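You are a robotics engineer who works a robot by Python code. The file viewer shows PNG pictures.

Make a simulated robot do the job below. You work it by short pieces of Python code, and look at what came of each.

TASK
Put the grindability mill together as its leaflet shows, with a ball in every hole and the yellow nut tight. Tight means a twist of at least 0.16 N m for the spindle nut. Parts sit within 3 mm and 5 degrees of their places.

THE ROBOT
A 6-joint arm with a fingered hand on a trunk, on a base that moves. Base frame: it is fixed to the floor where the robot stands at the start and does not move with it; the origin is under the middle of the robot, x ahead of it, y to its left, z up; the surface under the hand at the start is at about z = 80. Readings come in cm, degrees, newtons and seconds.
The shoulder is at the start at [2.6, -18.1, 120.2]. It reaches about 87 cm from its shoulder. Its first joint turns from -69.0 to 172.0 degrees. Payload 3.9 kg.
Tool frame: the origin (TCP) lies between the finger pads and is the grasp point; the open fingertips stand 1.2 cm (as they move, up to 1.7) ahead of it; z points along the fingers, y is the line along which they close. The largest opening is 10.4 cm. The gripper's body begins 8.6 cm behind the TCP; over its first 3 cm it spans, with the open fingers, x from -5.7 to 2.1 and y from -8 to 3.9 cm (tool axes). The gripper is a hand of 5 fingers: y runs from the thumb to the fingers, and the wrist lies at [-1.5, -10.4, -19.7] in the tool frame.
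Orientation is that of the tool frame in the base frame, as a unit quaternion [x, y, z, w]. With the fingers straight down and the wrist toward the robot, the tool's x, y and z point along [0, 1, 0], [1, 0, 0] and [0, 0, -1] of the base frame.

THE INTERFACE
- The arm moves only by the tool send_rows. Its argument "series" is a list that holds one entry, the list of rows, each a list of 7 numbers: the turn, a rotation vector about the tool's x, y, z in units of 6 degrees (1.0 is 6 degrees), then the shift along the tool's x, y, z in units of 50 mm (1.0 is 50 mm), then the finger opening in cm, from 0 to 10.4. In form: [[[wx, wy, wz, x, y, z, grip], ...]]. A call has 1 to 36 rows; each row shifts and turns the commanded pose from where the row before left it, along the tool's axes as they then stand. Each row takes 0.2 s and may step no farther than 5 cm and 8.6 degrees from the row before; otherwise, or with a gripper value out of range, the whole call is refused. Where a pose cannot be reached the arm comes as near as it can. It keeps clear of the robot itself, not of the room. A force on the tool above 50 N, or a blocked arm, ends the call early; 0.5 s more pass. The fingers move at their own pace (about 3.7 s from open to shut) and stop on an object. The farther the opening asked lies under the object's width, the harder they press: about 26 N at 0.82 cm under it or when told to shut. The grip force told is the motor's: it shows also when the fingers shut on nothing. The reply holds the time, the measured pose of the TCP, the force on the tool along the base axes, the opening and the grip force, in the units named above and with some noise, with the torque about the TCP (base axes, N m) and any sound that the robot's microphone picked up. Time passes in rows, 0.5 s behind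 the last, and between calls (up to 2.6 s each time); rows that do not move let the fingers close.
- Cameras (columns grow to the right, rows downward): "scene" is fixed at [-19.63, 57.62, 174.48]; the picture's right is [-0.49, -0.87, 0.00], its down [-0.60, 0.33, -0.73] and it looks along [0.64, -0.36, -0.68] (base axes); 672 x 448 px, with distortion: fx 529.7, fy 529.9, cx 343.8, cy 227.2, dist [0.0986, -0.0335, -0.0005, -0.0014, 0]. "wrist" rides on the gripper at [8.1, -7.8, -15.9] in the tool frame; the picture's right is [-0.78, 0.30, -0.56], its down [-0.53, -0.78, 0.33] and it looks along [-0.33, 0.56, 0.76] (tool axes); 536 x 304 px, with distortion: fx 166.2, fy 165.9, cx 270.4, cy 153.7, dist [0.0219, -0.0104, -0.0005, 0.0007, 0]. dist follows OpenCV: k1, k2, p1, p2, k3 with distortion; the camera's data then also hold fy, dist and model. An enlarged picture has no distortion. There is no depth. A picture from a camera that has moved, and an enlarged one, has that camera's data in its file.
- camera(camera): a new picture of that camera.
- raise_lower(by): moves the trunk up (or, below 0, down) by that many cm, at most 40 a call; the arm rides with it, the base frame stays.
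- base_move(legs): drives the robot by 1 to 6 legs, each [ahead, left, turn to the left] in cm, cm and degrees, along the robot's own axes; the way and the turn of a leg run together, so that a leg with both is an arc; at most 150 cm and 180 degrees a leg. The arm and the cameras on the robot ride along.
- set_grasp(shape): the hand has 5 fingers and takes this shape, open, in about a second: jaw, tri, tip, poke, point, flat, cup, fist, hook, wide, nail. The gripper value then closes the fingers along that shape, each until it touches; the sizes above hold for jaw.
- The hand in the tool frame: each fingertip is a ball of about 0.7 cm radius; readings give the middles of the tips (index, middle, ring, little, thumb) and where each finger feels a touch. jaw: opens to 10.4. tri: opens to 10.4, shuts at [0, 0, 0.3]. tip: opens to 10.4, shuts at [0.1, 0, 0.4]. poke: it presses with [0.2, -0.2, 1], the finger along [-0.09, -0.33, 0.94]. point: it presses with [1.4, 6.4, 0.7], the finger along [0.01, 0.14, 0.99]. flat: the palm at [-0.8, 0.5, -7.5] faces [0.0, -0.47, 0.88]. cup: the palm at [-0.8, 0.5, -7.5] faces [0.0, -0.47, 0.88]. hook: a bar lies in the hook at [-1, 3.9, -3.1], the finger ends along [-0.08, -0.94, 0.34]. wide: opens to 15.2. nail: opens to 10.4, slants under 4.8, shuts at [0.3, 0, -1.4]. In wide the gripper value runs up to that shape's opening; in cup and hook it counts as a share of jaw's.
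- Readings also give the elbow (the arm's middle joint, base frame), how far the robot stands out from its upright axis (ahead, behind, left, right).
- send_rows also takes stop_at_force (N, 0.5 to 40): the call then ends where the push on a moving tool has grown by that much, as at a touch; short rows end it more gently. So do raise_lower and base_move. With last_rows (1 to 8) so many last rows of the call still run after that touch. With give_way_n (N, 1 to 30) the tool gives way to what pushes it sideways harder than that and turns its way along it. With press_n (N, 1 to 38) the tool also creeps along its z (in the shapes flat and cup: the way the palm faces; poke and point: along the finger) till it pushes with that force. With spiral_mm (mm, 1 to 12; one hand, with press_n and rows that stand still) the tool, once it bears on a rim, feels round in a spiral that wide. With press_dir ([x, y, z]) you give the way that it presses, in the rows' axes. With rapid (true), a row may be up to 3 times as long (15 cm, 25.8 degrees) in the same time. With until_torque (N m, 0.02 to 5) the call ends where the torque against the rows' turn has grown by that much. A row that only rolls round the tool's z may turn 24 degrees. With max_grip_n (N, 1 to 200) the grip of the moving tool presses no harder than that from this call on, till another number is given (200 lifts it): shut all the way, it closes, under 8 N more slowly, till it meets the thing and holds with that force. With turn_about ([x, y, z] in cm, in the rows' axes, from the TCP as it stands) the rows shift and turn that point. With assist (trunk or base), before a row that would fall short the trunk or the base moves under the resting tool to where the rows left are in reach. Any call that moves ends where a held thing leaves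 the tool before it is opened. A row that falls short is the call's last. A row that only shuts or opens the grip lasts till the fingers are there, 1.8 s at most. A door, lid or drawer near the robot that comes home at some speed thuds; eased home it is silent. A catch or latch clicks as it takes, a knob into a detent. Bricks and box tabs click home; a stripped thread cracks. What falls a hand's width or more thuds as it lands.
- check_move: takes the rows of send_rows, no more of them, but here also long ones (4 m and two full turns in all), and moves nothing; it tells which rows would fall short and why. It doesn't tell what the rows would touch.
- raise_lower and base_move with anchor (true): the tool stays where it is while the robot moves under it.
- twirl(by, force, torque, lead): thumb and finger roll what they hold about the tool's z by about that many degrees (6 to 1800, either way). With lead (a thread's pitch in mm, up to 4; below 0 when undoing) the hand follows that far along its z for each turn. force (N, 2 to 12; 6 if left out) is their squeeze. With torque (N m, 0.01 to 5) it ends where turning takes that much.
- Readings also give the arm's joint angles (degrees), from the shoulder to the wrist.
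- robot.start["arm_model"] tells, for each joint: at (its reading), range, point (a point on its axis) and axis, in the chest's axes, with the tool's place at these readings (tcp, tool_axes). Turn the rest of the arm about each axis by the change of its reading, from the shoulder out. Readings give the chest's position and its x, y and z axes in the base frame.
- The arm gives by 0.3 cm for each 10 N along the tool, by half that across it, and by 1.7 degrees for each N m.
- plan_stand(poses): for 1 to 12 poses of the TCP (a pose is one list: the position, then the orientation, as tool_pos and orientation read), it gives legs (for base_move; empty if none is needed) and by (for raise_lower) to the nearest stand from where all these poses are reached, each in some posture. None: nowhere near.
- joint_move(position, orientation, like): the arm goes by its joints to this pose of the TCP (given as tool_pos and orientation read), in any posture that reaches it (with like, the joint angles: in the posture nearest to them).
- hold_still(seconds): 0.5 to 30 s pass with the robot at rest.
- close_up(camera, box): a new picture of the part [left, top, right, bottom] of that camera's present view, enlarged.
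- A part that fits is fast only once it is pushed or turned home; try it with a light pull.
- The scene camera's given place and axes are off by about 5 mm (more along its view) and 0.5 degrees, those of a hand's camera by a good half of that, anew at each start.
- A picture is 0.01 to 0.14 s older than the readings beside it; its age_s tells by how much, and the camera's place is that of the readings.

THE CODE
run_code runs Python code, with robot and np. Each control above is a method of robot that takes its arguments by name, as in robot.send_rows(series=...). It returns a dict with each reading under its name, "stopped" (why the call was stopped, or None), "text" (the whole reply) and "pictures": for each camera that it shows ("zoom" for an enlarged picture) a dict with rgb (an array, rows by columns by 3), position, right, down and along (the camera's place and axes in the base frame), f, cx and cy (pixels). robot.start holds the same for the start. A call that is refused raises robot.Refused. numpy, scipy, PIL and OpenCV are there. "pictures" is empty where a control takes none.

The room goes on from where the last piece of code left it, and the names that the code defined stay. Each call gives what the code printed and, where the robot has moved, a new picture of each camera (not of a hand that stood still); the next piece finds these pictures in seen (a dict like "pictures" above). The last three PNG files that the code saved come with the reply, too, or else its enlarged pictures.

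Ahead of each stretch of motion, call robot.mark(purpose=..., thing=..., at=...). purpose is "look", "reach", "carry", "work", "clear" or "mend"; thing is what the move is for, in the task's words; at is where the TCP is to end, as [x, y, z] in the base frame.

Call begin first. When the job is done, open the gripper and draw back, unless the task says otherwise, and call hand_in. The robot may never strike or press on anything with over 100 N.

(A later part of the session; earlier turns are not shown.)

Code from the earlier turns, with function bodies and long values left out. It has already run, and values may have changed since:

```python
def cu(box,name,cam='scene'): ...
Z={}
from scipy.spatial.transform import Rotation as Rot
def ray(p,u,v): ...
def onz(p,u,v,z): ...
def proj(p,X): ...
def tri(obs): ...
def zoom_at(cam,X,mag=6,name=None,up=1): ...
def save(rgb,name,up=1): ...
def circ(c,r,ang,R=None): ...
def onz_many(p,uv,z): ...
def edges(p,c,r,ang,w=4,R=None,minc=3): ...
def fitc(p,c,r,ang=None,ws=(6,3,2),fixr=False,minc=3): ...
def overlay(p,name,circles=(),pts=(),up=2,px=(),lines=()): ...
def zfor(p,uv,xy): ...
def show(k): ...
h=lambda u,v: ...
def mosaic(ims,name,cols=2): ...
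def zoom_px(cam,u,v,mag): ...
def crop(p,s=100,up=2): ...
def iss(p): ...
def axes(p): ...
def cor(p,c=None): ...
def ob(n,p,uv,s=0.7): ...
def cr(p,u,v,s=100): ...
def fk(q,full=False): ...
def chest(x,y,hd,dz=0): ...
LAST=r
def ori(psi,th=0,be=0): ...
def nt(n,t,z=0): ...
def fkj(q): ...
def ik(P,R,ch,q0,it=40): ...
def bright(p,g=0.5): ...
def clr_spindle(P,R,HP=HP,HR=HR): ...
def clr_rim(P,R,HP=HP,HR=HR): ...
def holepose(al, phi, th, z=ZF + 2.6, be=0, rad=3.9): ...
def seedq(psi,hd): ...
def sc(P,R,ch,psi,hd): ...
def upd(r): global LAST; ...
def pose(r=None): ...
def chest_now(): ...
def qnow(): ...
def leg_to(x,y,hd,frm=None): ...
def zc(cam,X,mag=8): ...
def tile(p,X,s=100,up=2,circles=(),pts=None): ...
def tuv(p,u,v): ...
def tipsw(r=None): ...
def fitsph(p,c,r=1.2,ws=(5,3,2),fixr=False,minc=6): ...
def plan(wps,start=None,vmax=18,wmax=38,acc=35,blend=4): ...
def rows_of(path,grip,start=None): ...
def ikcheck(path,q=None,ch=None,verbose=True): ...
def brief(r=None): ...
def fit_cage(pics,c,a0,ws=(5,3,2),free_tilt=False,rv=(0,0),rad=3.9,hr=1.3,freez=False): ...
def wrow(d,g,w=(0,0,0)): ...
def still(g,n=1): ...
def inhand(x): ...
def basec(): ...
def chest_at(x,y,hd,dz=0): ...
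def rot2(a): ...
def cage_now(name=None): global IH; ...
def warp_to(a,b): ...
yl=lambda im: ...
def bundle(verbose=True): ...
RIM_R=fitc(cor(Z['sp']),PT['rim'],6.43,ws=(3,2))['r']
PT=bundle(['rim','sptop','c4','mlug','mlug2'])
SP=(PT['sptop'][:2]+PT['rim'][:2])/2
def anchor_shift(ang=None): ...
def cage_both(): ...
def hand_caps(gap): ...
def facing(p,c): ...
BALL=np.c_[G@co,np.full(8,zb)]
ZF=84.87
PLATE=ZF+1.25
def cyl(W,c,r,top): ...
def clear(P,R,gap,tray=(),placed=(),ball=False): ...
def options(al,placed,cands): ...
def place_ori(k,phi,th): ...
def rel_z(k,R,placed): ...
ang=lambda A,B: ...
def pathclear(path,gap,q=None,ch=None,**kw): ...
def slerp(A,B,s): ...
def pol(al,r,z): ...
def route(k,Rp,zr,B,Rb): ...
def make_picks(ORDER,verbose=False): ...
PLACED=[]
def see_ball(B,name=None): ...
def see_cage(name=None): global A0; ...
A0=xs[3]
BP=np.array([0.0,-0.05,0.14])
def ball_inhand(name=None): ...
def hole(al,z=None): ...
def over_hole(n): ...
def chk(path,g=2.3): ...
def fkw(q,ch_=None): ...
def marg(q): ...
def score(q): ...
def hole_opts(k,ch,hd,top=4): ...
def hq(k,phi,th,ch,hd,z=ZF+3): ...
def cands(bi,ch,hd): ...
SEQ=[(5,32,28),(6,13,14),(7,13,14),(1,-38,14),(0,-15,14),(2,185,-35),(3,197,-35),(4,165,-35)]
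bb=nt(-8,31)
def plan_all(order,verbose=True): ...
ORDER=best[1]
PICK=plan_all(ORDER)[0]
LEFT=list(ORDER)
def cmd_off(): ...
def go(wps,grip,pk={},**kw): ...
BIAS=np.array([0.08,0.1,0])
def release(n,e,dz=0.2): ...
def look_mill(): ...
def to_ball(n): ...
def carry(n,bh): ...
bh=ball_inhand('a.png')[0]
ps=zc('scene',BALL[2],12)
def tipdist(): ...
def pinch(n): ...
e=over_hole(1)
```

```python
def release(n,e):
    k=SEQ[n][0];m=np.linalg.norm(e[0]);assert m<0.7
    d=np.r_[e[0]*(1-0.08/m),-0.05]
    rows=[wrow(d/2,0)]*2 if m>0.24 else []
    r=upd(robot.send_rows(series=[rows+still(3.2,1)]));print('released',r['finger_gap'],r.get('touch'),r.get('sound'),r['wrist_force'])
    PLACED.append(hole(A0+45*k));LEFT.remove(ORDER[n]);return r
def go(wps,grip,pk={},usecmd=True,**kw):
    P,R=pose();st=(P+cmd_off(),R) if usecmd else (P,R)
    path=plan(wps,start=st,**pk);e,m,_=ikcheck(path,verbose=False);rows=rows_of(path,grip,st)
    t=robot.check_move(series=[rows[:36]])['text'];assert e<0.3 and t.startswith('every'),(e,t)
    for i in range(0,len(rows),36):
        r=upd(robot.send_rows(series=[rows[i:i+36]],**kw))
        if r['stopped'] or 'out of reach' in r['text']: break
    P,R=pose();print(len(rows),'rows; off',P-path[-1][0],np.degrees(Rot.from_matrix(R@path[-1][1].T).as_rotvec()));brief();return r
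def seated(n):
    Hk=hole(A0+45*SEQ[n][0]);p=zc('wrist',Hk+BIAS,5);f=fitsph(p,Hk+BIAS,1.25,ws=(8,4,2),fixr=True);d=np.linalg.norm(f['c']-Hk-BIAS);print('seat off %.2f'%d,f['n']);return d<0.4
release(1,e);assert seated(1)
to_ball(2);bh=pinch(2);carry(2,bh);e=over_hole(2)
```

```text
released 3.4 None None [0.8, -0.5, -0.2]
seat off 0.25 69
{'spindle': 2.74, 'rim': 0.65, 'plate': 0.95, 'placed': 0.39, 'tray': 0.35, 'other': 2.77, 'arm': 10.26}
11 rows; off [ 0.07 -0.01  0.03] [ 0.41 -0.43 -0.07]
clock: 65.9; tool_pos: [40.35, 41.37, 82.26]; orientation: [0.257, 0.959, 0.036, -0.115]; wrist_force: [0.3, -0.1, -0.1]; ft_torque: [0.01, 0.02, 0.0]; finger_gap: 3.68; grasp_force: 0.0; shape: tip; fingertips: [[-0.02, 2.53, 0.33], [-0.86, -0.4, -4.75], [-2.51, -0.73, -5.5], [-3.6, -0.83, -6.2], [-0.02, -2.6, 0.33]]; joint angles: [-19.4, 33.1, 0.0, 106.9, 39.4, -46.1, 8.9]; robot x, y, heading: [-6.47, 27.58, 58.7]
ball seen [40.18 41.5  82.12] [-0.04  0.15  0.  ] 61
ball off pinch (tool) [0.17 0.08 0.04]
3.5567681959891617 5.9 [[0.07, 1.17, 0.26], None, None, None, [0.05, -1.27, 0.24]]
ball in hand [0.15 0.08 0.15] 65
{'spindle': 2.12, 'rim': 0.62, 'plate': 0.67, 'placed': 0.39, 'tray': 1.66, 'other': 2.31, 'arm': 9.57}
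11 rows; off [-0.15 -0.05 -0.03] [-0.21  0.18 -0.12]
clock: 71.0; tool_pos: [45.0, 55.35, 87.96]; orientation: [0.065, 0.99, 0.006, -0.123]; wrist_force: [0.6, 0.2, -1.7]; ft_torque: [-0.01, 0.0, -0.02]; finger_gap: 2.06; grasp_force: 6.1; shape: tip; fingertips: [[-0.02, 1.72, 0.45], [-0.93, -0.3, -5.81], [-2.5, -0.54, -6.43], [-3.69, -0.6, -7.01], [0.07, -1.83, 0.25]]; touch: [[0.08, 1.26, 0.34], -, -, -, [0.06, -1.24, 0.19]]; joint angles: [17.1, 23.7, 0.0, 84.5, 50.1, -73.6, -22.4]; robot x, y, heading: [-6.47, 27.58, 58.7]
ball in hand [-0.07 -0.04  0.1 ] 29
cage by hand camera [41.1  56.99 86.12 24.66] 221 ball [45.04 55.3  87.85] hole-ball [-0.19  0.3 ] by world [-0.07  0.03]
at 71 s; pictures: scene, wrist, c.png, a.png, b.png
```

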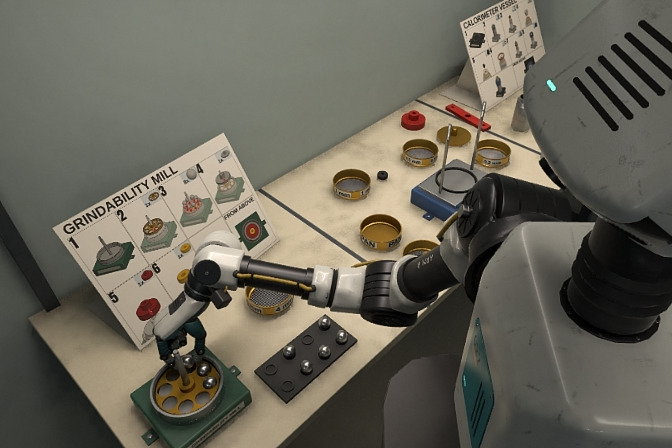

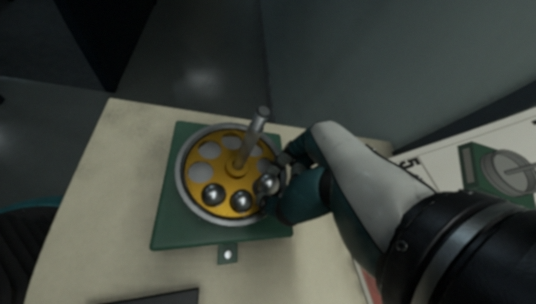

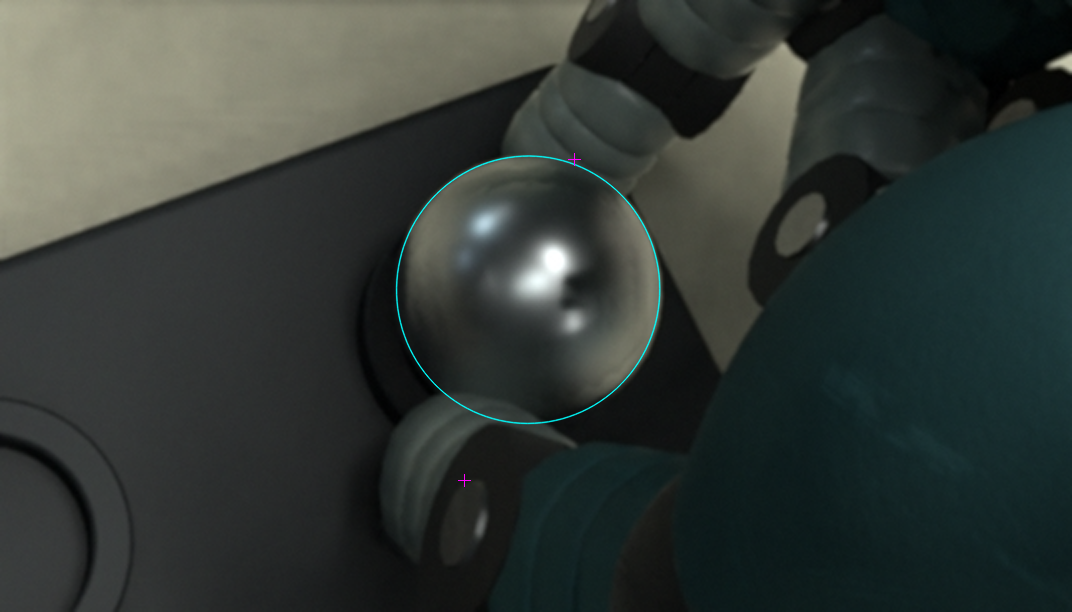

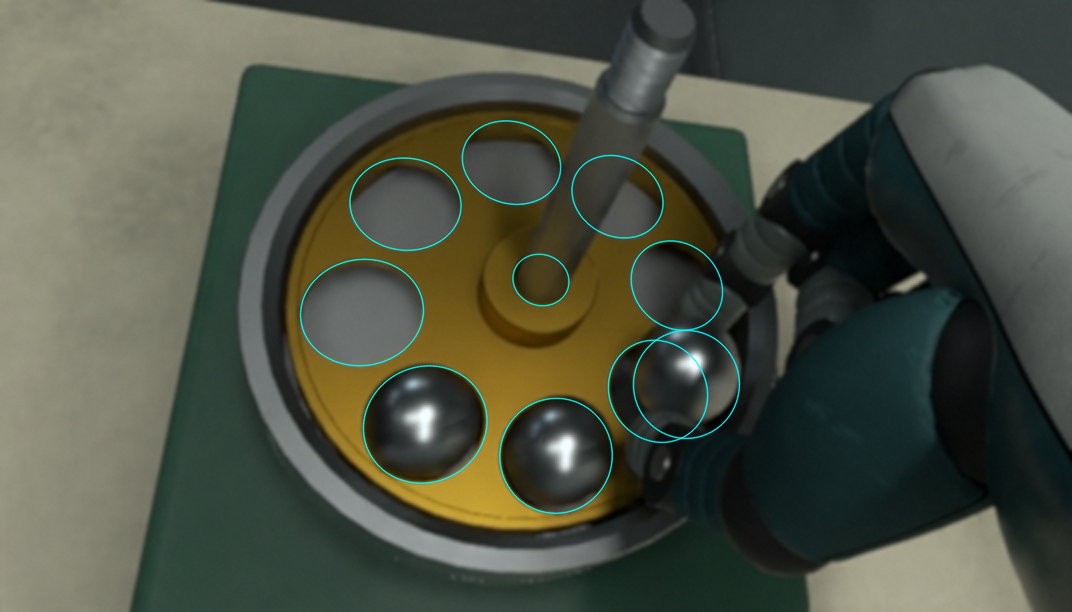

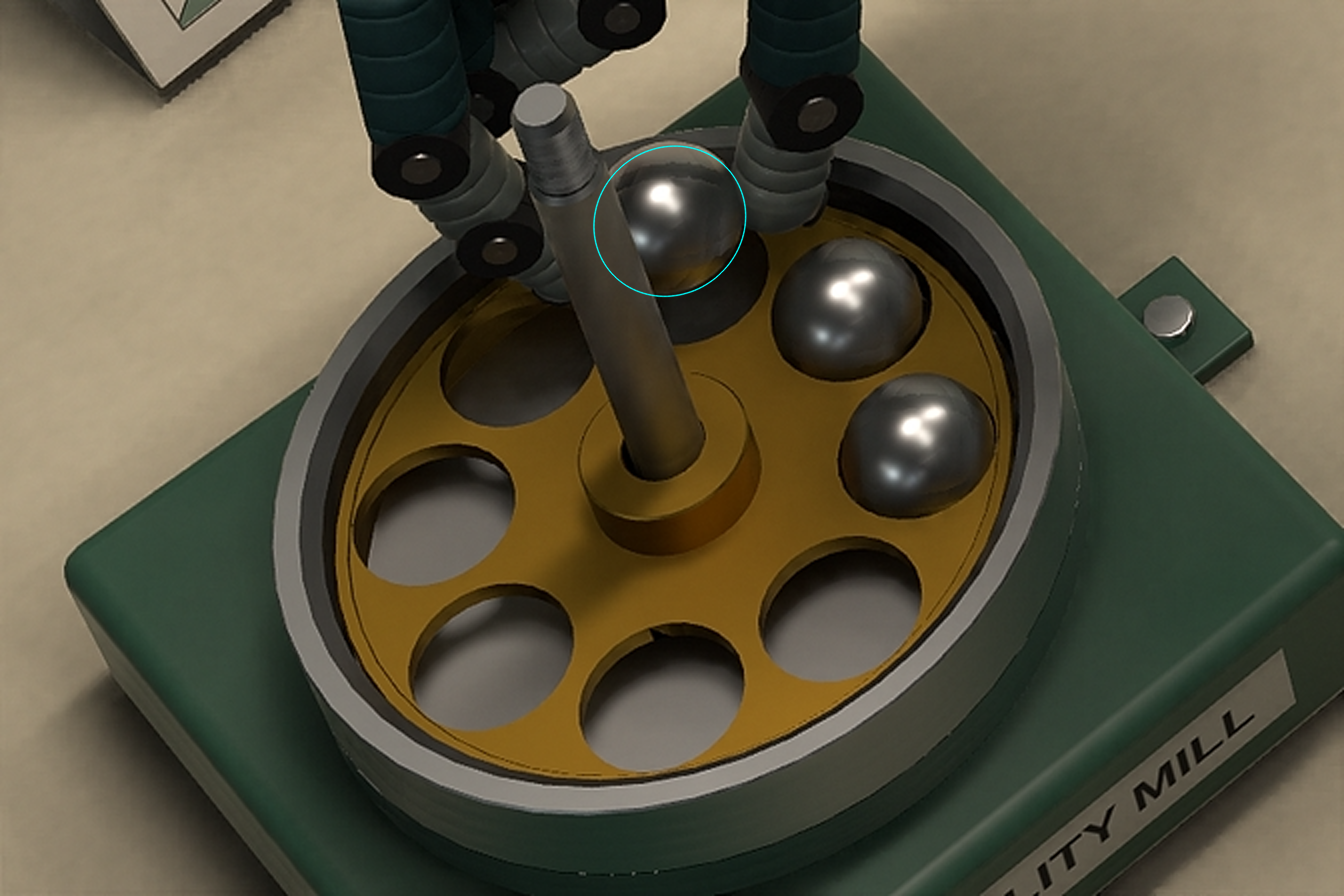

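```python
def add_view(name=None):
    p=zc('wrist',PT['rim'],2.4);f=fitc(p,PT['rim'],RIM_R,ws=(5,3,2),minc=10)
    ok=f['n']>35 and abs(f['r']-RIM_R)<0.12
    if ok: ob('rim',p,f['uv'],.35)
    d=f['c']-PT['rim'];q=zc('wrist',PT['sptop']+d*ok,6);g=fitc(q,PT['sptop']+d*ok*0.6,0.4,ws=(8,5,3,2),minc=4)
    ok2=g['n']>45 and abs(g['r']-0.397)<0.025
    if ok2: ob('sptop',q,g['uv'],.7)
    print('view',ok,d,'%.2f'%f['r'],f['n'],ok2,g['c']-PT['sptop'],'%.3f'%g['r'],g['n'])
    if name: mosaic([overlay(p,'/tmp/t.jpg',[(f['c'],f['r'])],up=1),overlay(q,'/tmp/t.jpg',[(g['c'],g['r'])],up=1)],name)
add_view()
release(2,(np.array([-0.13,0.22]),));assert seated(2)
BIAS=np.array([-0.05,0.12,0])
to_ball(3);bh=pinch(3);carry(3,bh);e=over_hole(3);add_view('c.png')
```

```text
view True [-0.1   0.26  0.  ] 6.47 72 True [-0.1   0.27  0.  ] 0.402 88
released 3.06 None None [-0.5, 1.3, -0.8]
seat off 0.21 73
{'spindle': 2.16, 'rim': 0.69, 'plate': 1.1, 'placed': 0.57, 'tray': 0.34, 'other': 2.92, 'arm': 9.86}
13 rows; off [ 0.05  0.09 -0.03] [ 0.15 -0.1  -0.06]
clock: 76.1; tool_pos: [41.57, 36.72, 82.2]; orientation: [-0.172, 0.978, -0.02, -0.119]; wrist_force: [-0.2, 0.2, 0.3]; ft_torque: [0.0, 0.01, -0.02]; finger_gap: 3.39; grasp_force: 0.0; shape: tip; fingertips: [[-0.02, 2.52, 0.4], [-0.93, -0.37, -4.8], [-2.5, -0.7, -5.62], [-3.62, -0.72, -6.18], [-0.02, -2.66, 0.31]]; joint angles: [-7.0, 44.8, 0.0, 90.9, 82.8, -71.3, -54.5]; robot x, y, heading: [-6.47, 27.58, 58.7]
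ball seen [41.61 36.69 82.12] [0.11 0.11 0.  ] 65
ball off pinch (tool) [-0.05  0.01 -0.07]
3.6434324475691873 5.8 [[-0.04, 1.2, 0.23], None, None, None, [-0.03, -1.32, 0.3]]
ball in hand [-0.02 -0.06  0.13] 58
{'spindle': 1.86, 'rim': 0.26, 'plate': 0.78, 'placed': 1.92, 'tray': 2.88, 'other': 2.42, 'arm': 8.58}
15 rows; off [-0.18  0.16 -0.1 ] [-0.2   0.4   0.07]
clock: 81.8; tool_pos: [42.37, 60.81, 88.01]; orientation: [-0.271, 0.954, -0.034, -0.121]; wrist_force: [-0.6, -0.2, -0.6]; ft_torque: [0.02, 0.02, -0.03]; finger_gap: 2.03; grasp_force: 6.2; shape: tip; fingertips: [[-0.06, 1.68, 0.41], [-0.75, -0.31, -5.76], [-2.54, -0.53, -6.65], [-3.7, -0.47, -7.11], [0.03, -1.96, 0.28]]; touch: [[-0.01, 1.17, 0.34], -, -, -, [-0.01, -1.29, 0.24]]; joint angles: [42.5, 14.3, 0.0, 48.9, 49.7, -92.0, -66.1]; robot x, y, heading: [-6.47, 27.58, 58.7]
ball in hand [0.02 0.01 0.12] 78
cage by hand camera [41.12 57.07 86.12 24.02] 136 ball [42.33 60.79 87.9 ] hole-ball [0.28 0.15] by world [ 0.28 -0.32]
view True [-0.08  0.35  0.  ] 6.48 56 False [-0.02  0.22  0.  ] 0.486 70
at 82 s; pictures: scene, wrist, a.png, b.png, c.png
```

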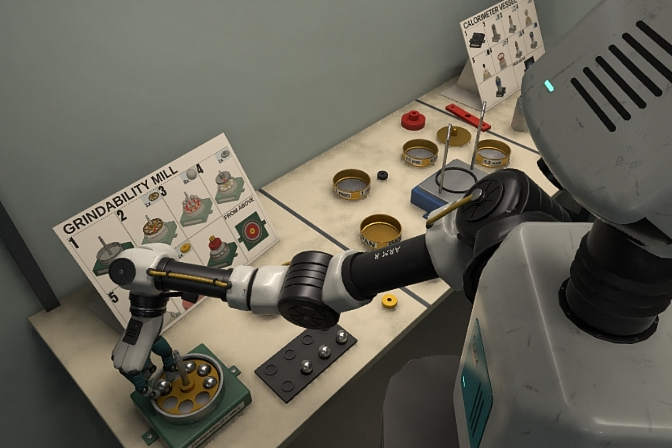

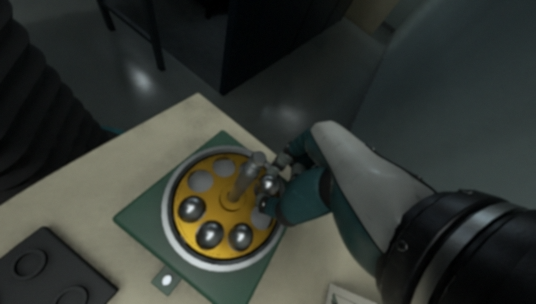

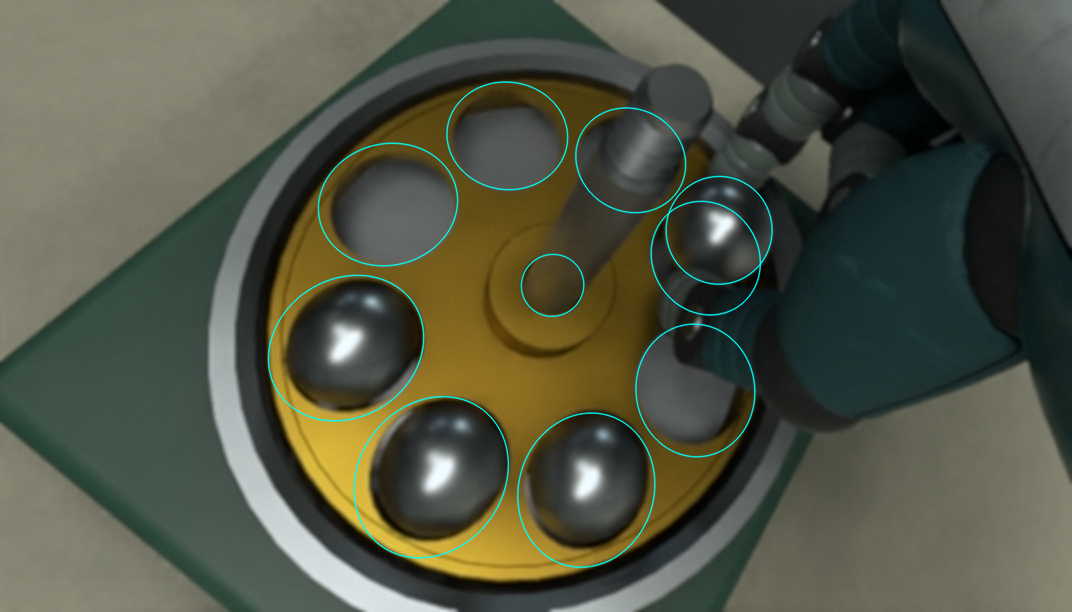

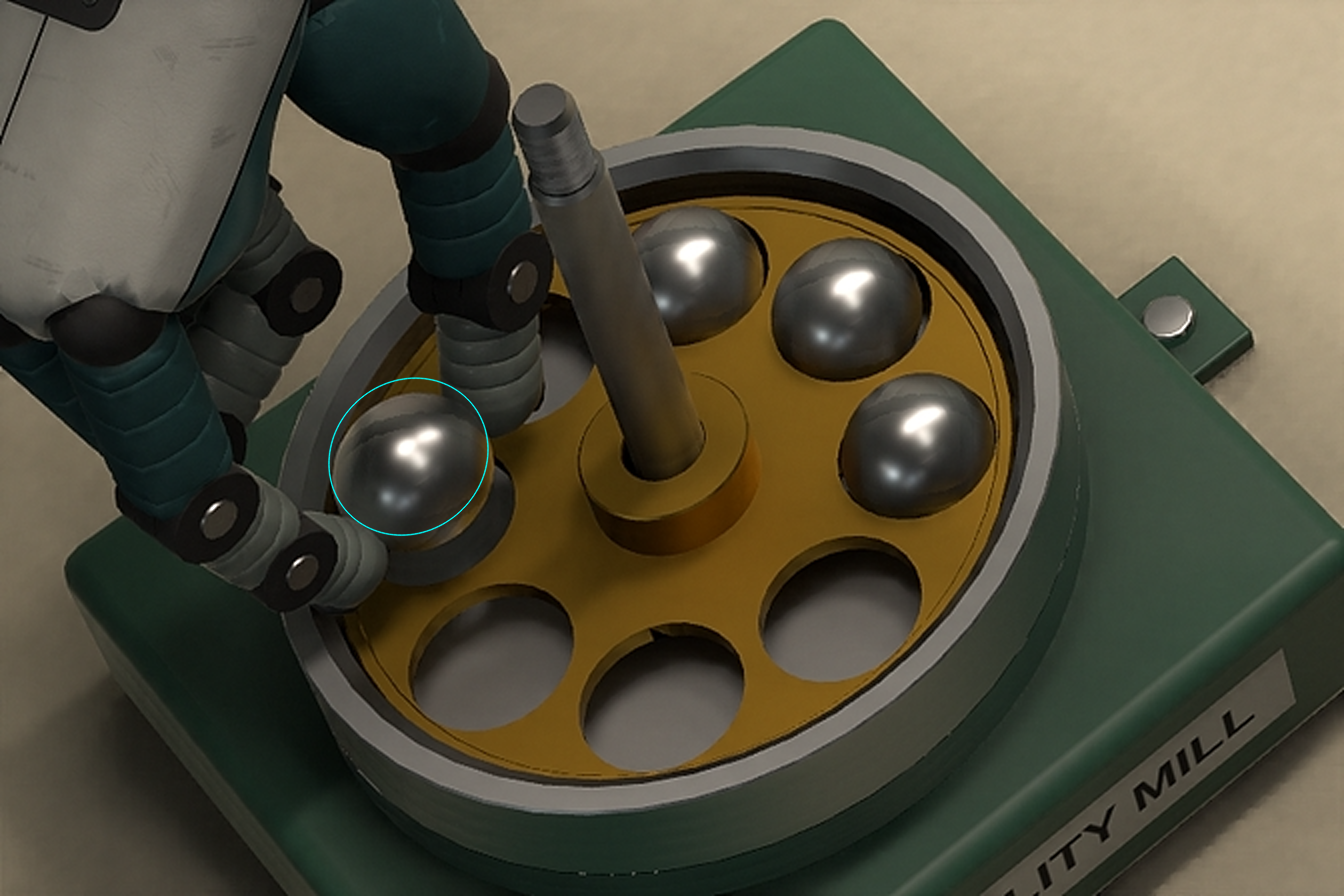

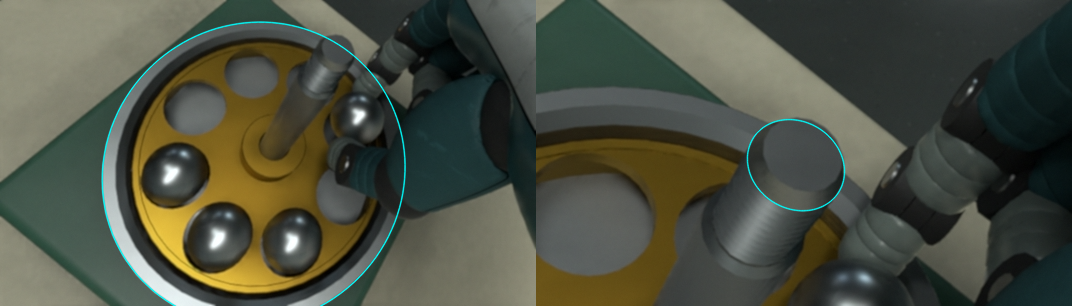

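```python
def rim_shift():
    p=zc('wrist',PT['rim'],2.4);f=fitc(p,PT['rim']+[0,0.2,0],RIM_R,ws=(5,3,2),minc=10);return f['c']-PT['rim'],f,p
def over_hole(n):
    k=SEQ[n][0];bh,fb,_=ball_inhand();P,R=pose();d,f,pw=rim_shift();Bw=P+R@bh;e=(hole(A0+45*k)+d-Bw)[:2]
    print('rim shift',d,'%.2f'%f['r'],f['n'],'ball',Bw,'hole-ball',e)
    overlay(pw,'a.png',[(f['c'],f['r']),(fb['c'],1.25,fb['R'])]+[(hole(A0+45*j,PLATE)+d,1.33) for j in range(8)])
    ps=zc('scene',np.r_[SP,87],5.5);Ht=hole(A0+45*k,Bw[2]);overlay(ps,'b.png',[(Ht,1.25,facing(ps,Ht))],up=1)
    return (e,)
def seated(n):
    d=rim_shift()[0];Hk=hole(A0+45*SEQ[n][0])+d;p=zc('wrist',Hk,5);f=fitsph(p,Hk,1.25,ws=(8,4,2),fixr=True);m=np.linalg.norm(f['c']-Hk);print('seat off %.2f'%m,f['n']);return m<0.4 and f['n']>25
release(3,(np.array([0.25,0.04]),));assert seated(3)
BIAS=np.array([0.0,0.17,0])
to_ball(4);bh=pinch(4);BIAS=np.array([0.05,0.25,0]);carry(4,bh);e=over_hole(4);add_view()
```

```text
released 3.25 [[-0.47, 2.27, 1.01], None, None, None, None] None [-0.8, -1.6, 0.4]
seat off 0.08 54
{'spindle': 1.9, 'rim': 0.6, 'plate': 1.19, 'placed': 0.98, 'tray': 0.33, 'other': 3.01, 'arm': 8.96}
18 rows; off [ 0.03  0.11 -0.05] [ 0.09 -0.5  -0.18]
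clock: 88.3; tool_pos: [44.41, 27.2, 82.18]; orientation: [-0.297, 0.948, -0.037, -0.112]; wrist_force: [0.3, 0.8, 0.4]; ft_torque: [0.0, 0.02, -0.02]; finger_gap: 3.68; grasp_force: 0.1; shape: tip; fingertips: [[0.1, 2.49, 0.37], [-0.89, -0.41, -4.73], [-2.49, -0.68, -5.49], [-3.59, -0.89, -6.15], [0.03, -2.6, 0.3]]; joint angles: [-10.9, 54.3, 0.0, 82.6, 95.4, -78.0, -77.5]; robot x, y, heading: [-6.47, 27.58, 58.7]
ball seen [44.33 27.08 82.12] [-0.05  0.05  0.  ] 65
ball off pinch (tool) [ 0.11 -0.   -0.05]
3.612464532697864 5.8 [[0.08, 1.17, 0.42], None, None, None, [0.05, -1.34, 0.23]]
ball in hand [0.06 0.05 0.12] 56
{'spindle': 2.32, 'rim': 0.79, 'plate': 1.12, 'placed': 0.51, 'tray': 2.89, 'other': 2.75, 'arm': 9.49}
16 rows; off [-0.15  0.08  0.03] [-0.09  0.29  0.19]
clock: 94.5; tool_pos: [44.81, 58.73, 88.47]; orientation: [-0.085, 0.989, -0.011, -0.124]; wrist_force: [0.0, 0.7, -0.5]; ft_torque: [0.01, 0.0, 0.01]; finger_gap: 1.85; grasp_force: 5.5; shape: tip; fingertips: [[0.0, 1.7, 0.44], [-0.87, -0.19, -5.92], [-2.58, -0.47, -6.58], [-3.7, -0.5, -6.99], [0.03, -1.91, 0.31]]; touch: [[-0.01, 1.3, 0.46], -, -, -, [0.06, -1.31, 0.28]]; joint angles: [30.0, 19.7, 0.0, 68.6, 52.7, -83.0, -42.7]; robot x, y, heading: [-6.47, 27.58, 58.7]
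ball in hand [0.06 0.11 0.1 ] 78
rim shift [0.02 0.38 0.  ] 6.47 68 ball [44.71 58.82 88.39] hole-ball [ 0.17 -0.05]
view True [0.02 0.38 0.  ] 6.47 68 True [0.02 0.34 0.  ] 0.399 83
at 94 s; pictures: scene, wrist, c.png, a.png, b.png
```

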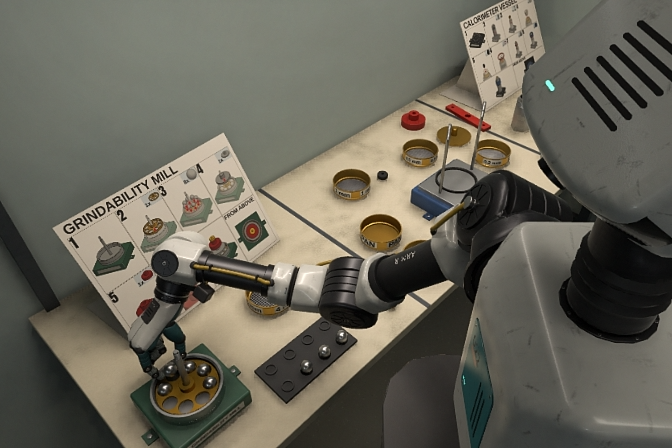

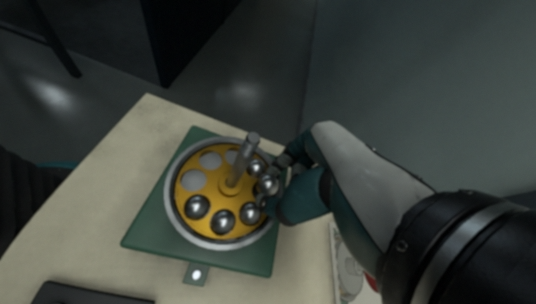

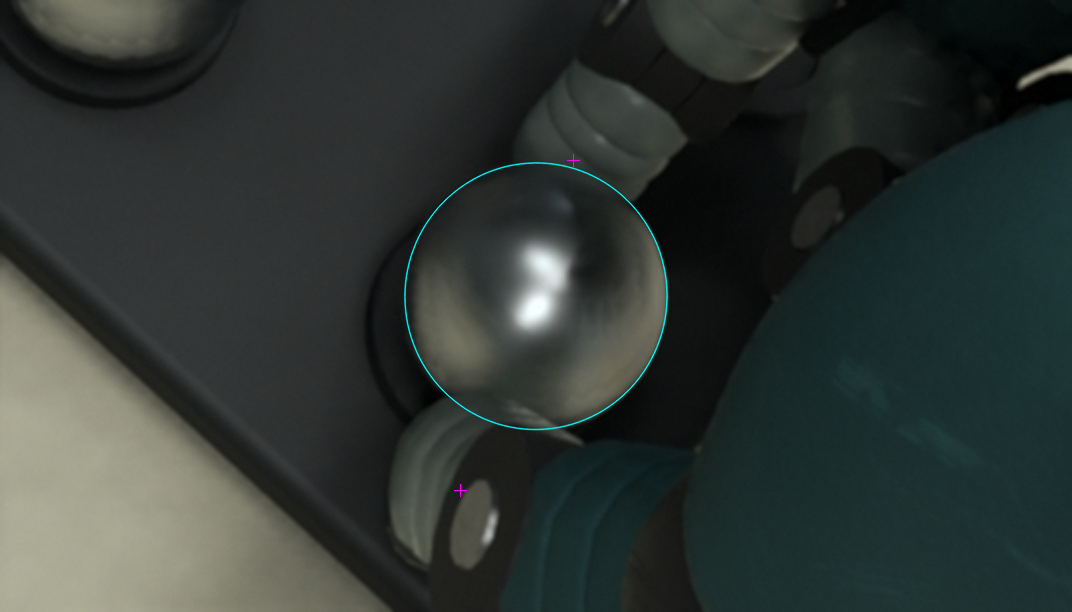

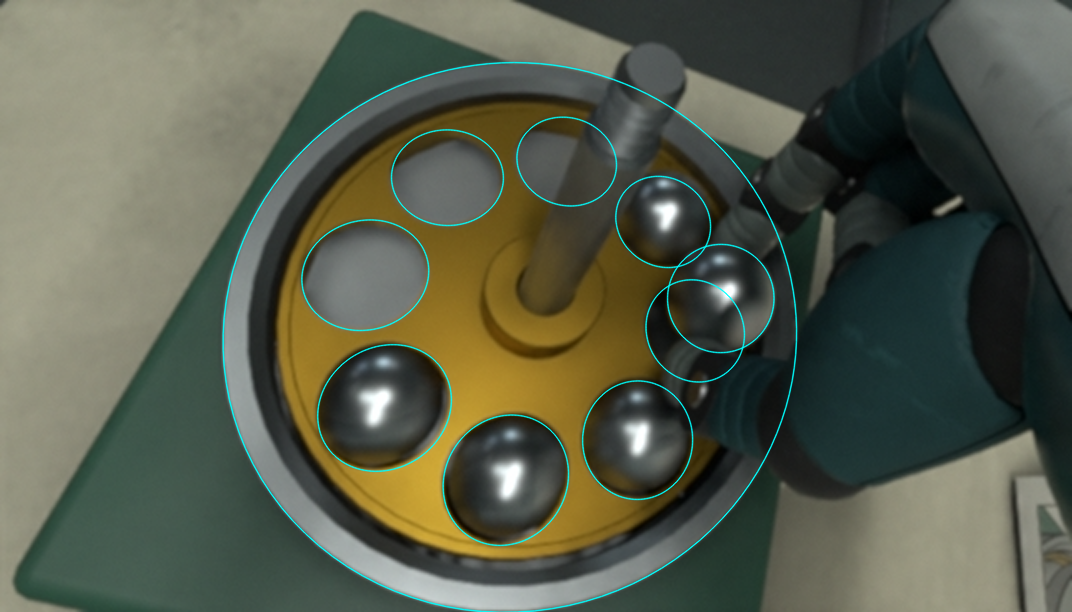

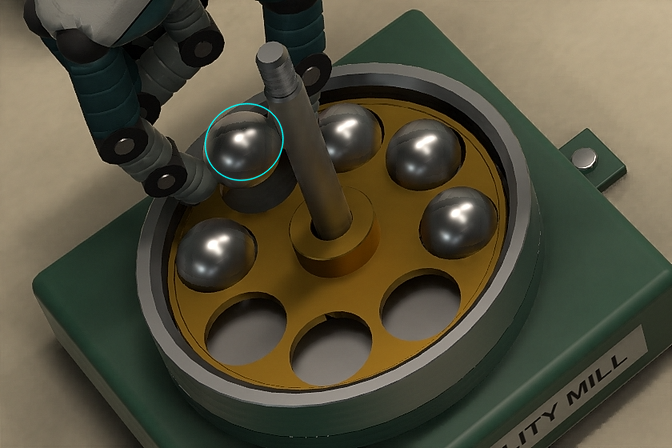

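```python
release(4,(np.array([0.25,-0.03]),));assert seated(4)
b,h0=basec();mv=np.r_[bb[:2]-b,0];print(mv)
P,R=pose();Rb=ori(*PICK[5]);tgt=BALL[ORDER[5]]+[0,0.1,5.5]-mv
W=[(np.r_[P[:2],90.3],R),(pol(335,7,90.3),slerp(R,Rb,0.08)),(np.array([49.5,42,90]),slerp(R,Rb,0.45)),(tgt,Rb)]
path=plan(W,vmax=16,acc=25,blend=3);c=pathclear(path,3.6,tray=BALL[LEFT],placed=PLACED)[0];print(c);ikcheck(path);assert c['spindle']>1
robot.mark(purpose='reach',thing='ball',at=(BALL[ORDER[5]]-Rb@BP).tolist())
go(W,np.array([3.2 if i<2 else 3.6 for i in range(len(plan(W,start=(P+cmd_off(),R),vmax=16,acc=25,blend=3)))]),pk=dict(vmax=16,acc=25,blend=3))
L=leg_to(bb[0],bb[1],h0,frm=(*b,h0));print(L)
r=upd(robot.base_move(legs=[L]));brief();print(basec())
X,f=see_ball(BALL[ORDER[5]],'a.png');look_mill()
```

```text
released 3.18 [None, None, None, None, [0.32, -2.77, 1.08]] None [-0.5, 0.4, 2.5]
seat off 0.08 62
[-10.21  -0.01   0.  ]
{'spindle': 2.85, 'rim': 1.08, 'plate': 1.67, 'placed': 0.76, 'tray': 8.0, 'other': 3.38, 'arm': 9.85}
15 rows; ik err 0.01 margins [ 30.  33.  30. 109.  30. 129.] max step [ 7.  4.  8. 11.  5. 10.] end [-36.  43. 113. -14. -58.  42.] low link 102
15 rows; off [ 0.21 -0.08 -0.13] [0.3  0.06 0.41]
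clock: 100.5; tool_pos: [49.73, 25.45, 87.49]; orientation: [0.367, 0.894, -0.096, 0.238]; wrist_force: [0.7, 0.1, 0.4]; ft_torque: [0.03, -0.01, 0.01]; finger_gap: 3.37; grasp_force: 0.0; shape: tip; fingertips: [[0.0, 2.5, 0.42], [-0.83, -0.36, -4.65], [-2.53, -0.67, -5.51], [-3.61, -0.78, -6.23], [0.01, -2.6, 0.32]]; joint angles: [-36.5, 43.2, 0.0, 112.8, -14.2, -57.9, 42.1]; robot x, y, heading: [-6.47, 27.58, 58.7]
[-5.309766372868696, 8.725822652714022, 0.0]
clock: 102.3; tool_pos: [39.28, 25.28, 87.66]; orientation: [0.367, 0.894, -0.096, 0.239]; wrist_force: [0.8, -0.8, -0.7]; ft_torque: [-0.02, 0.0, 0.01]; finger_gap: 3.37; grasp_force: 0.1; shape: tip; fingertips: [[0.0, 2.5, 0.42], [-0.83, -0.36, -4.65], [-2.53, -0.67, -5.51], [-3.61, -0.78, -6.23], [0.01, -2.6, 0.32]]; joint angles: [-36.6, 43.1, 0.0, 112.9, -14.3, -57.9, 42.0]; robot x, y, heading: [-17.04, 27.7, 58.6]
(array([-16.55,  27.04]), np.float64(58.740466349645))
ball seen [39.35 25.57 82.12] [0.05 0.14 0.  ] 52
at 102 s; pictures: scene, wrist, b.png, a.png
```

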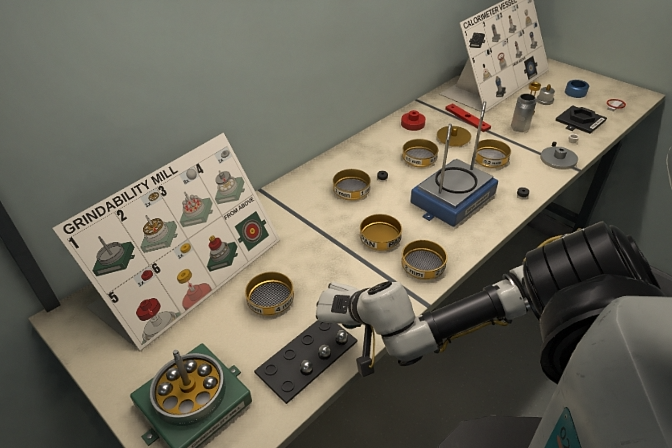

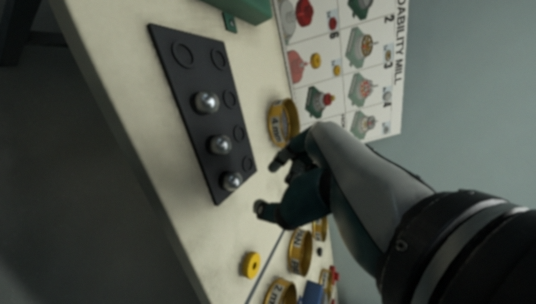

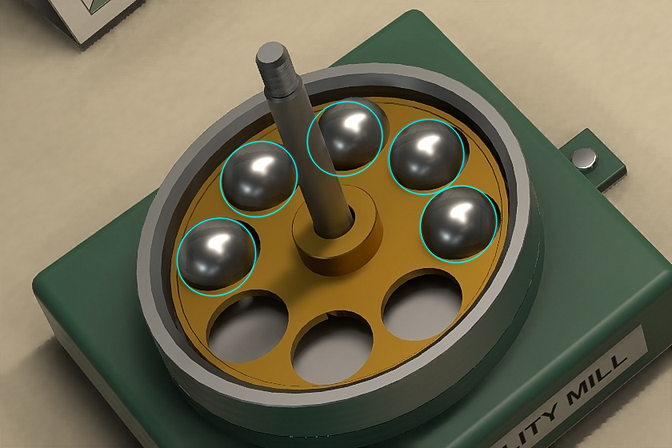

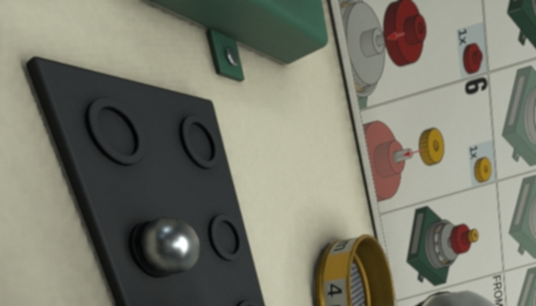

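```python
xs=see_cage();ps=zc('scene',np.r_[SP,86.5],7.5);C=[]
for b_ in PLACED:
    f=fitsph(ps,b_,1.25,ws=(8,4,2),fixr=True);X=onz(ps,*f['uv'],ZF+1.25);print(X-b_,np.linalg.norm(X[:2]-xs[:2]),f['n']);C.append((f['c'],1.25,f['R']))
save(ps['rgb'],'a.png',2)
PTn=bundle(['rim','sptop','nut','b5','b6','b7','ring','weight'])
```

```text
cage [41.23 56.63 86.12 23.88  0.    0.    3.99  1.35] 227
[-0.03 -0.01  0.  ] 3.9420050115368372 69
[ 0.02 -0.01  0.  ] 3.9252623642886926 68
[ 0.15 -0.23  0.  ] 4.179467024888523 43
[ 0.05 -0.02  0.  ] 4.083646533989794 66
[ 0.05 -0.05  0.  ] 4.045226476866614 48
S [ 0.44 -0.08  0.24  0.26 -0.13 -0.17] [0.07 0.07 0.05 0.13 0.15 0.11]
W [-0.1  -0.2   0.1  -0.03 -0.05  0.07] [0.07 0.06 0.06 0.05 0.05 0.07] cost 19.998239258922567
pose 0 [ 37.57  54.43 119.19] [-0.    0.    0.02  0.   -0.02  0.01]
pose 1 [ 40.03  48.28 105.4 ] [-0.    0.02  0.    0.07  0.05  0.03]
pose 2 [ 42.29  50.51 105.77] [-0.03 -0.03 -0.   -0.08  0.01 -0.07]
pose 3 [ 43.18  52.12 105.35] [-0.   -0.01  0.   -0.05  0.   -0.01]
pose 4 [ 44.15  18.57 119.27] [-0.03 -0.02  0.07 -0.04  0.01  0.05]
pose 5 [ 44.83  36.56 128.28] [ 0.04  0.07  0.    0.04 -0.07 -0.06]
pose 6 [ 51.47  -6.49 128.42] [ 0.02 -0.   -0.04  0.1  -0.02  0.03]
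pose 7 [ 53.21  17.82 102.87] [-0.   -0.03 -0.05 -0.05  0.03  0.02]
b5 [36.34 35.13 82.23] [0.05 0.05 0.12] -1[ 0.6 -0.1] 5[-0.4 -0.6]
b6 [37.74 30.35 82.29] [0.05 0.05 0.12] -1[ 0.4 -0.1] 5[-0.3 -0.4]
b7 [39.21 25.53 82.24] [0.05 0.05 0.12] -1[ 0.2 -0.1] 5[-0.2 -0.2]
nut [42.92 11.12 81.78] [0.05 0.04 0.09] -1[0.1 0. ] 6[-0. -0.] 4[-0. -0.]
rim [41.11 56.8  87.02] [0.05 0.05 0.1 ] 5[-0.2  0.1] -1[-0.3  0.1] 0[ 0.1 -0. ] 1[ 0. -0.] 3[-0.  0.] 2[-0.1  0.2]
ring [ 65.46 -63.71  83.5 ] [0.12 0.16 0.14] -1[ 0.  -0.1] 6[-0.1 -0. ] 4[-0.1  0.2]
sptop [41.11 56.81 97.06] [0.05 0.05 0.09] 5[0.  0.1] -1[ 0.1 -0. ] 1[0.  0.1] 2[ 0.  -0.2]
weight [104.1  -37.6   84.08] [0.31 0.27 0.23] 4[-0.  -0.1] -1[0. 0.]
at 102 s; pictures: a.png
```

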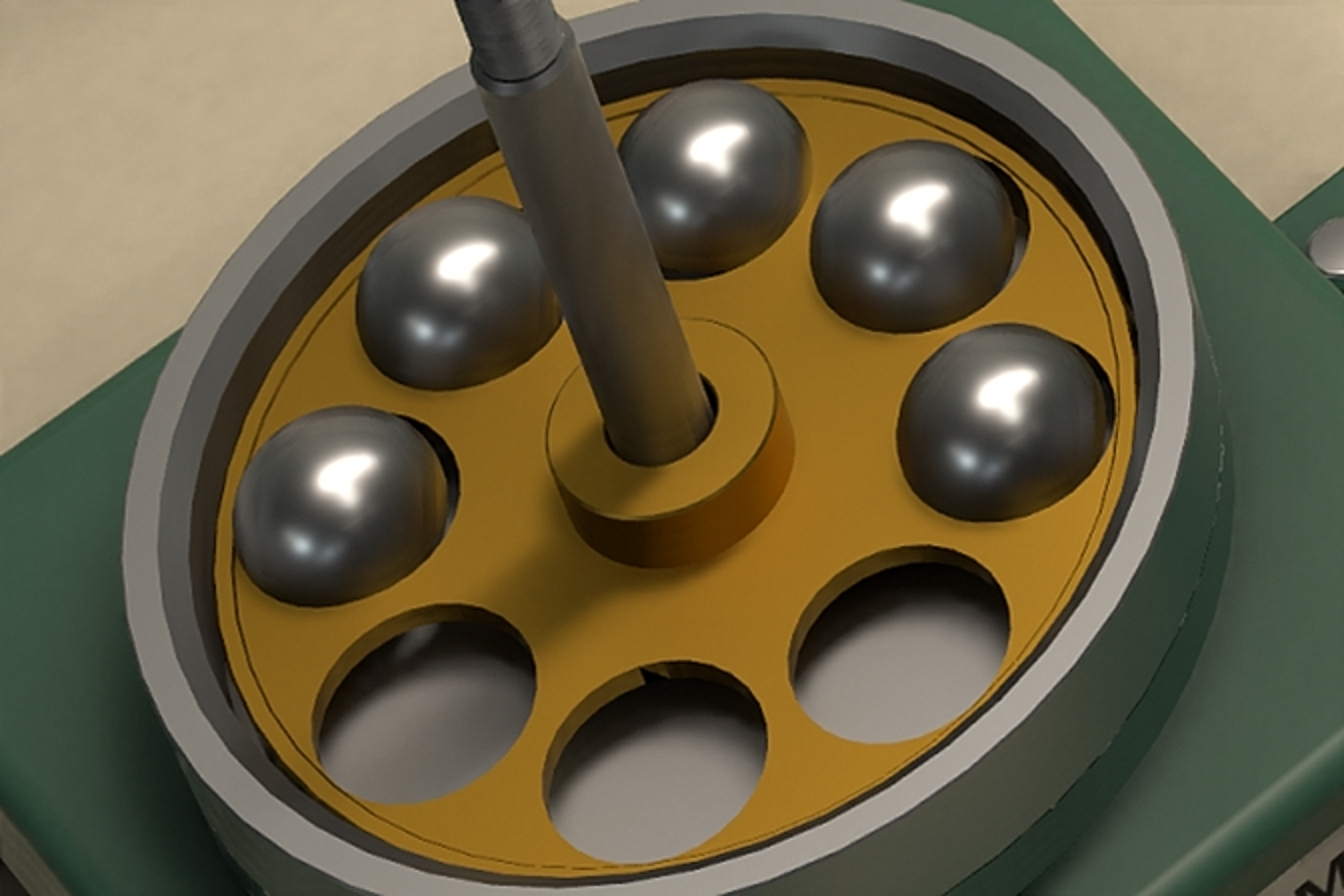

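```python
dB=np.mean([PTn['b%d'%i]-PT['b%d'%i] for i in (5,6,7)],axis=0);BALL=BALL+dB;dM=PTn['rim']-PT['rim'];PT=PTn;print(dB,dM)
SP=(PT['sptop'][:2]+PT['rim'][:2])/2;ZT=PT['sptop'][2];ZF+=dM[2];PLATE=ZF+1.25;PLACED=[p_+dM for p_ in PLACED];BIAS=np.zeros(3)
RIM_R=fitc(cor(Z['sp']),PT['rim'],6.43,ws=(3,2))['r'];xs=see_cage();CC=xs[:2].copy();A0=xs[3];ch=chest_now()
def rim_shift():
    p=zc('wrist',PT['rim'],2.4);f=fitc(p,PT['rim'],RIM_R,ws=(5,3,2),minc=10);return f['c']-PT['rim'],f,p
B=BALL[ORDER[5]];X,f=see_ball(B)
go([(B-Rb@BP+[0,0,2.5],Rb),(B-Rb@BP-[0,0,0.06],Rb,6)],3.6,pk=dict(vmax=12,acc=25))
bh=pinch(5);carry(5,bh);e=over_hole(5)
```

```text
[-0.13  0.12  0.07] [-0.13  0.14  0.1 ]
cage [41.09 56.77 86.22 23.88  0.    0.    3.99  1.35] 229
ball seen [39.06 25.6  82.2 ] [-0.12  0.06  0.  ] 58
6 rows; off [ 0.16 -0.02 -0.11] [ 0.19  0.04 -0.14]
clock: 103.8; tool_pos: [39.32, 25.61, 82.15]; orientation: [0.371, 0.892, -0.098, 0.238]; wrist_force: [-0.2, 0.1, 0.7]; ft_torque: [-0.02, 0.02, 0.03]; finger_gap: 3.37; grasp_force: 0.1; shape: tip; fingertips: [[0.0, 2.5, 0.42], [-0.83, -0.36, -4.65], [-2.53, -0.67, -5.51], [-3.61, -0.78, -6.23], [0.01, -2.6, 0.32]]; joint angles: [-30.4, 32.1, 0.0, 102.2, -20.2, -50.8, 36.4]; robot x, y, heading: [-17.03, 27.7, 58.6]
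ball seen [39.05 25.76 82.2 ] [-0.13  0.22  0.  ] 64
ball off pinch (tool) [ 0.24 -0.04 -0.33]
3.630688639913921 5.4 [[-0.04, 1.22, 0.41], None, None, None, [-0.15, -1.26, 0.27]]
ball in hand [-0.05 -0.09  0.13] 41
{'spindle': 1.17, 'rim': 0.98, 'plate': 0.81, 'placed': 0.29, 'tray': 1.55, 'other': 2.55, 'arm': 5.76}
17 rows; off [-0.08 -0.02 -0.28] [-0.21  0.02  0.21]
clock: 110.0; tool_pos: [39.41, 60.53, 87.94]; orientation: [0.483, 0.822, -0.154, 0.26]; wrist_force: [1.0, -0.5, -0.5]; ft_torque: [0.0, 0.02, -0.01]; finger_gap: 1.76; grasp_force: 6.1; shape: tip; fingertips: [[0.12, 1.53, 0.39], [-0.8, -0.27, -5.82], [-2.59, -0.51, -6.61], [-3.7, -0.44, -7.05], [0.11, -1.88, 0.3]]; touch: [[-0.08, 1.14, 0.35], -, -, -, [0.05, -1.31, 0.35]]; joint angles: [35.3, -5.3, 0.0, 44.0, -54.6, -68.6, 36.1]; robot x, y, heading: [-17.03, 27.7, 58.6]
ball in hand [-0.07 -0.09  0.12] 53
rim shift [0.01 0.03 0.  ] 6.24 40 ball [39.39 60.37 87.88] hole-ball [0.09 0.09]
at 110 s; pictures: scene, wrist, c.png, a.png, b.png
```

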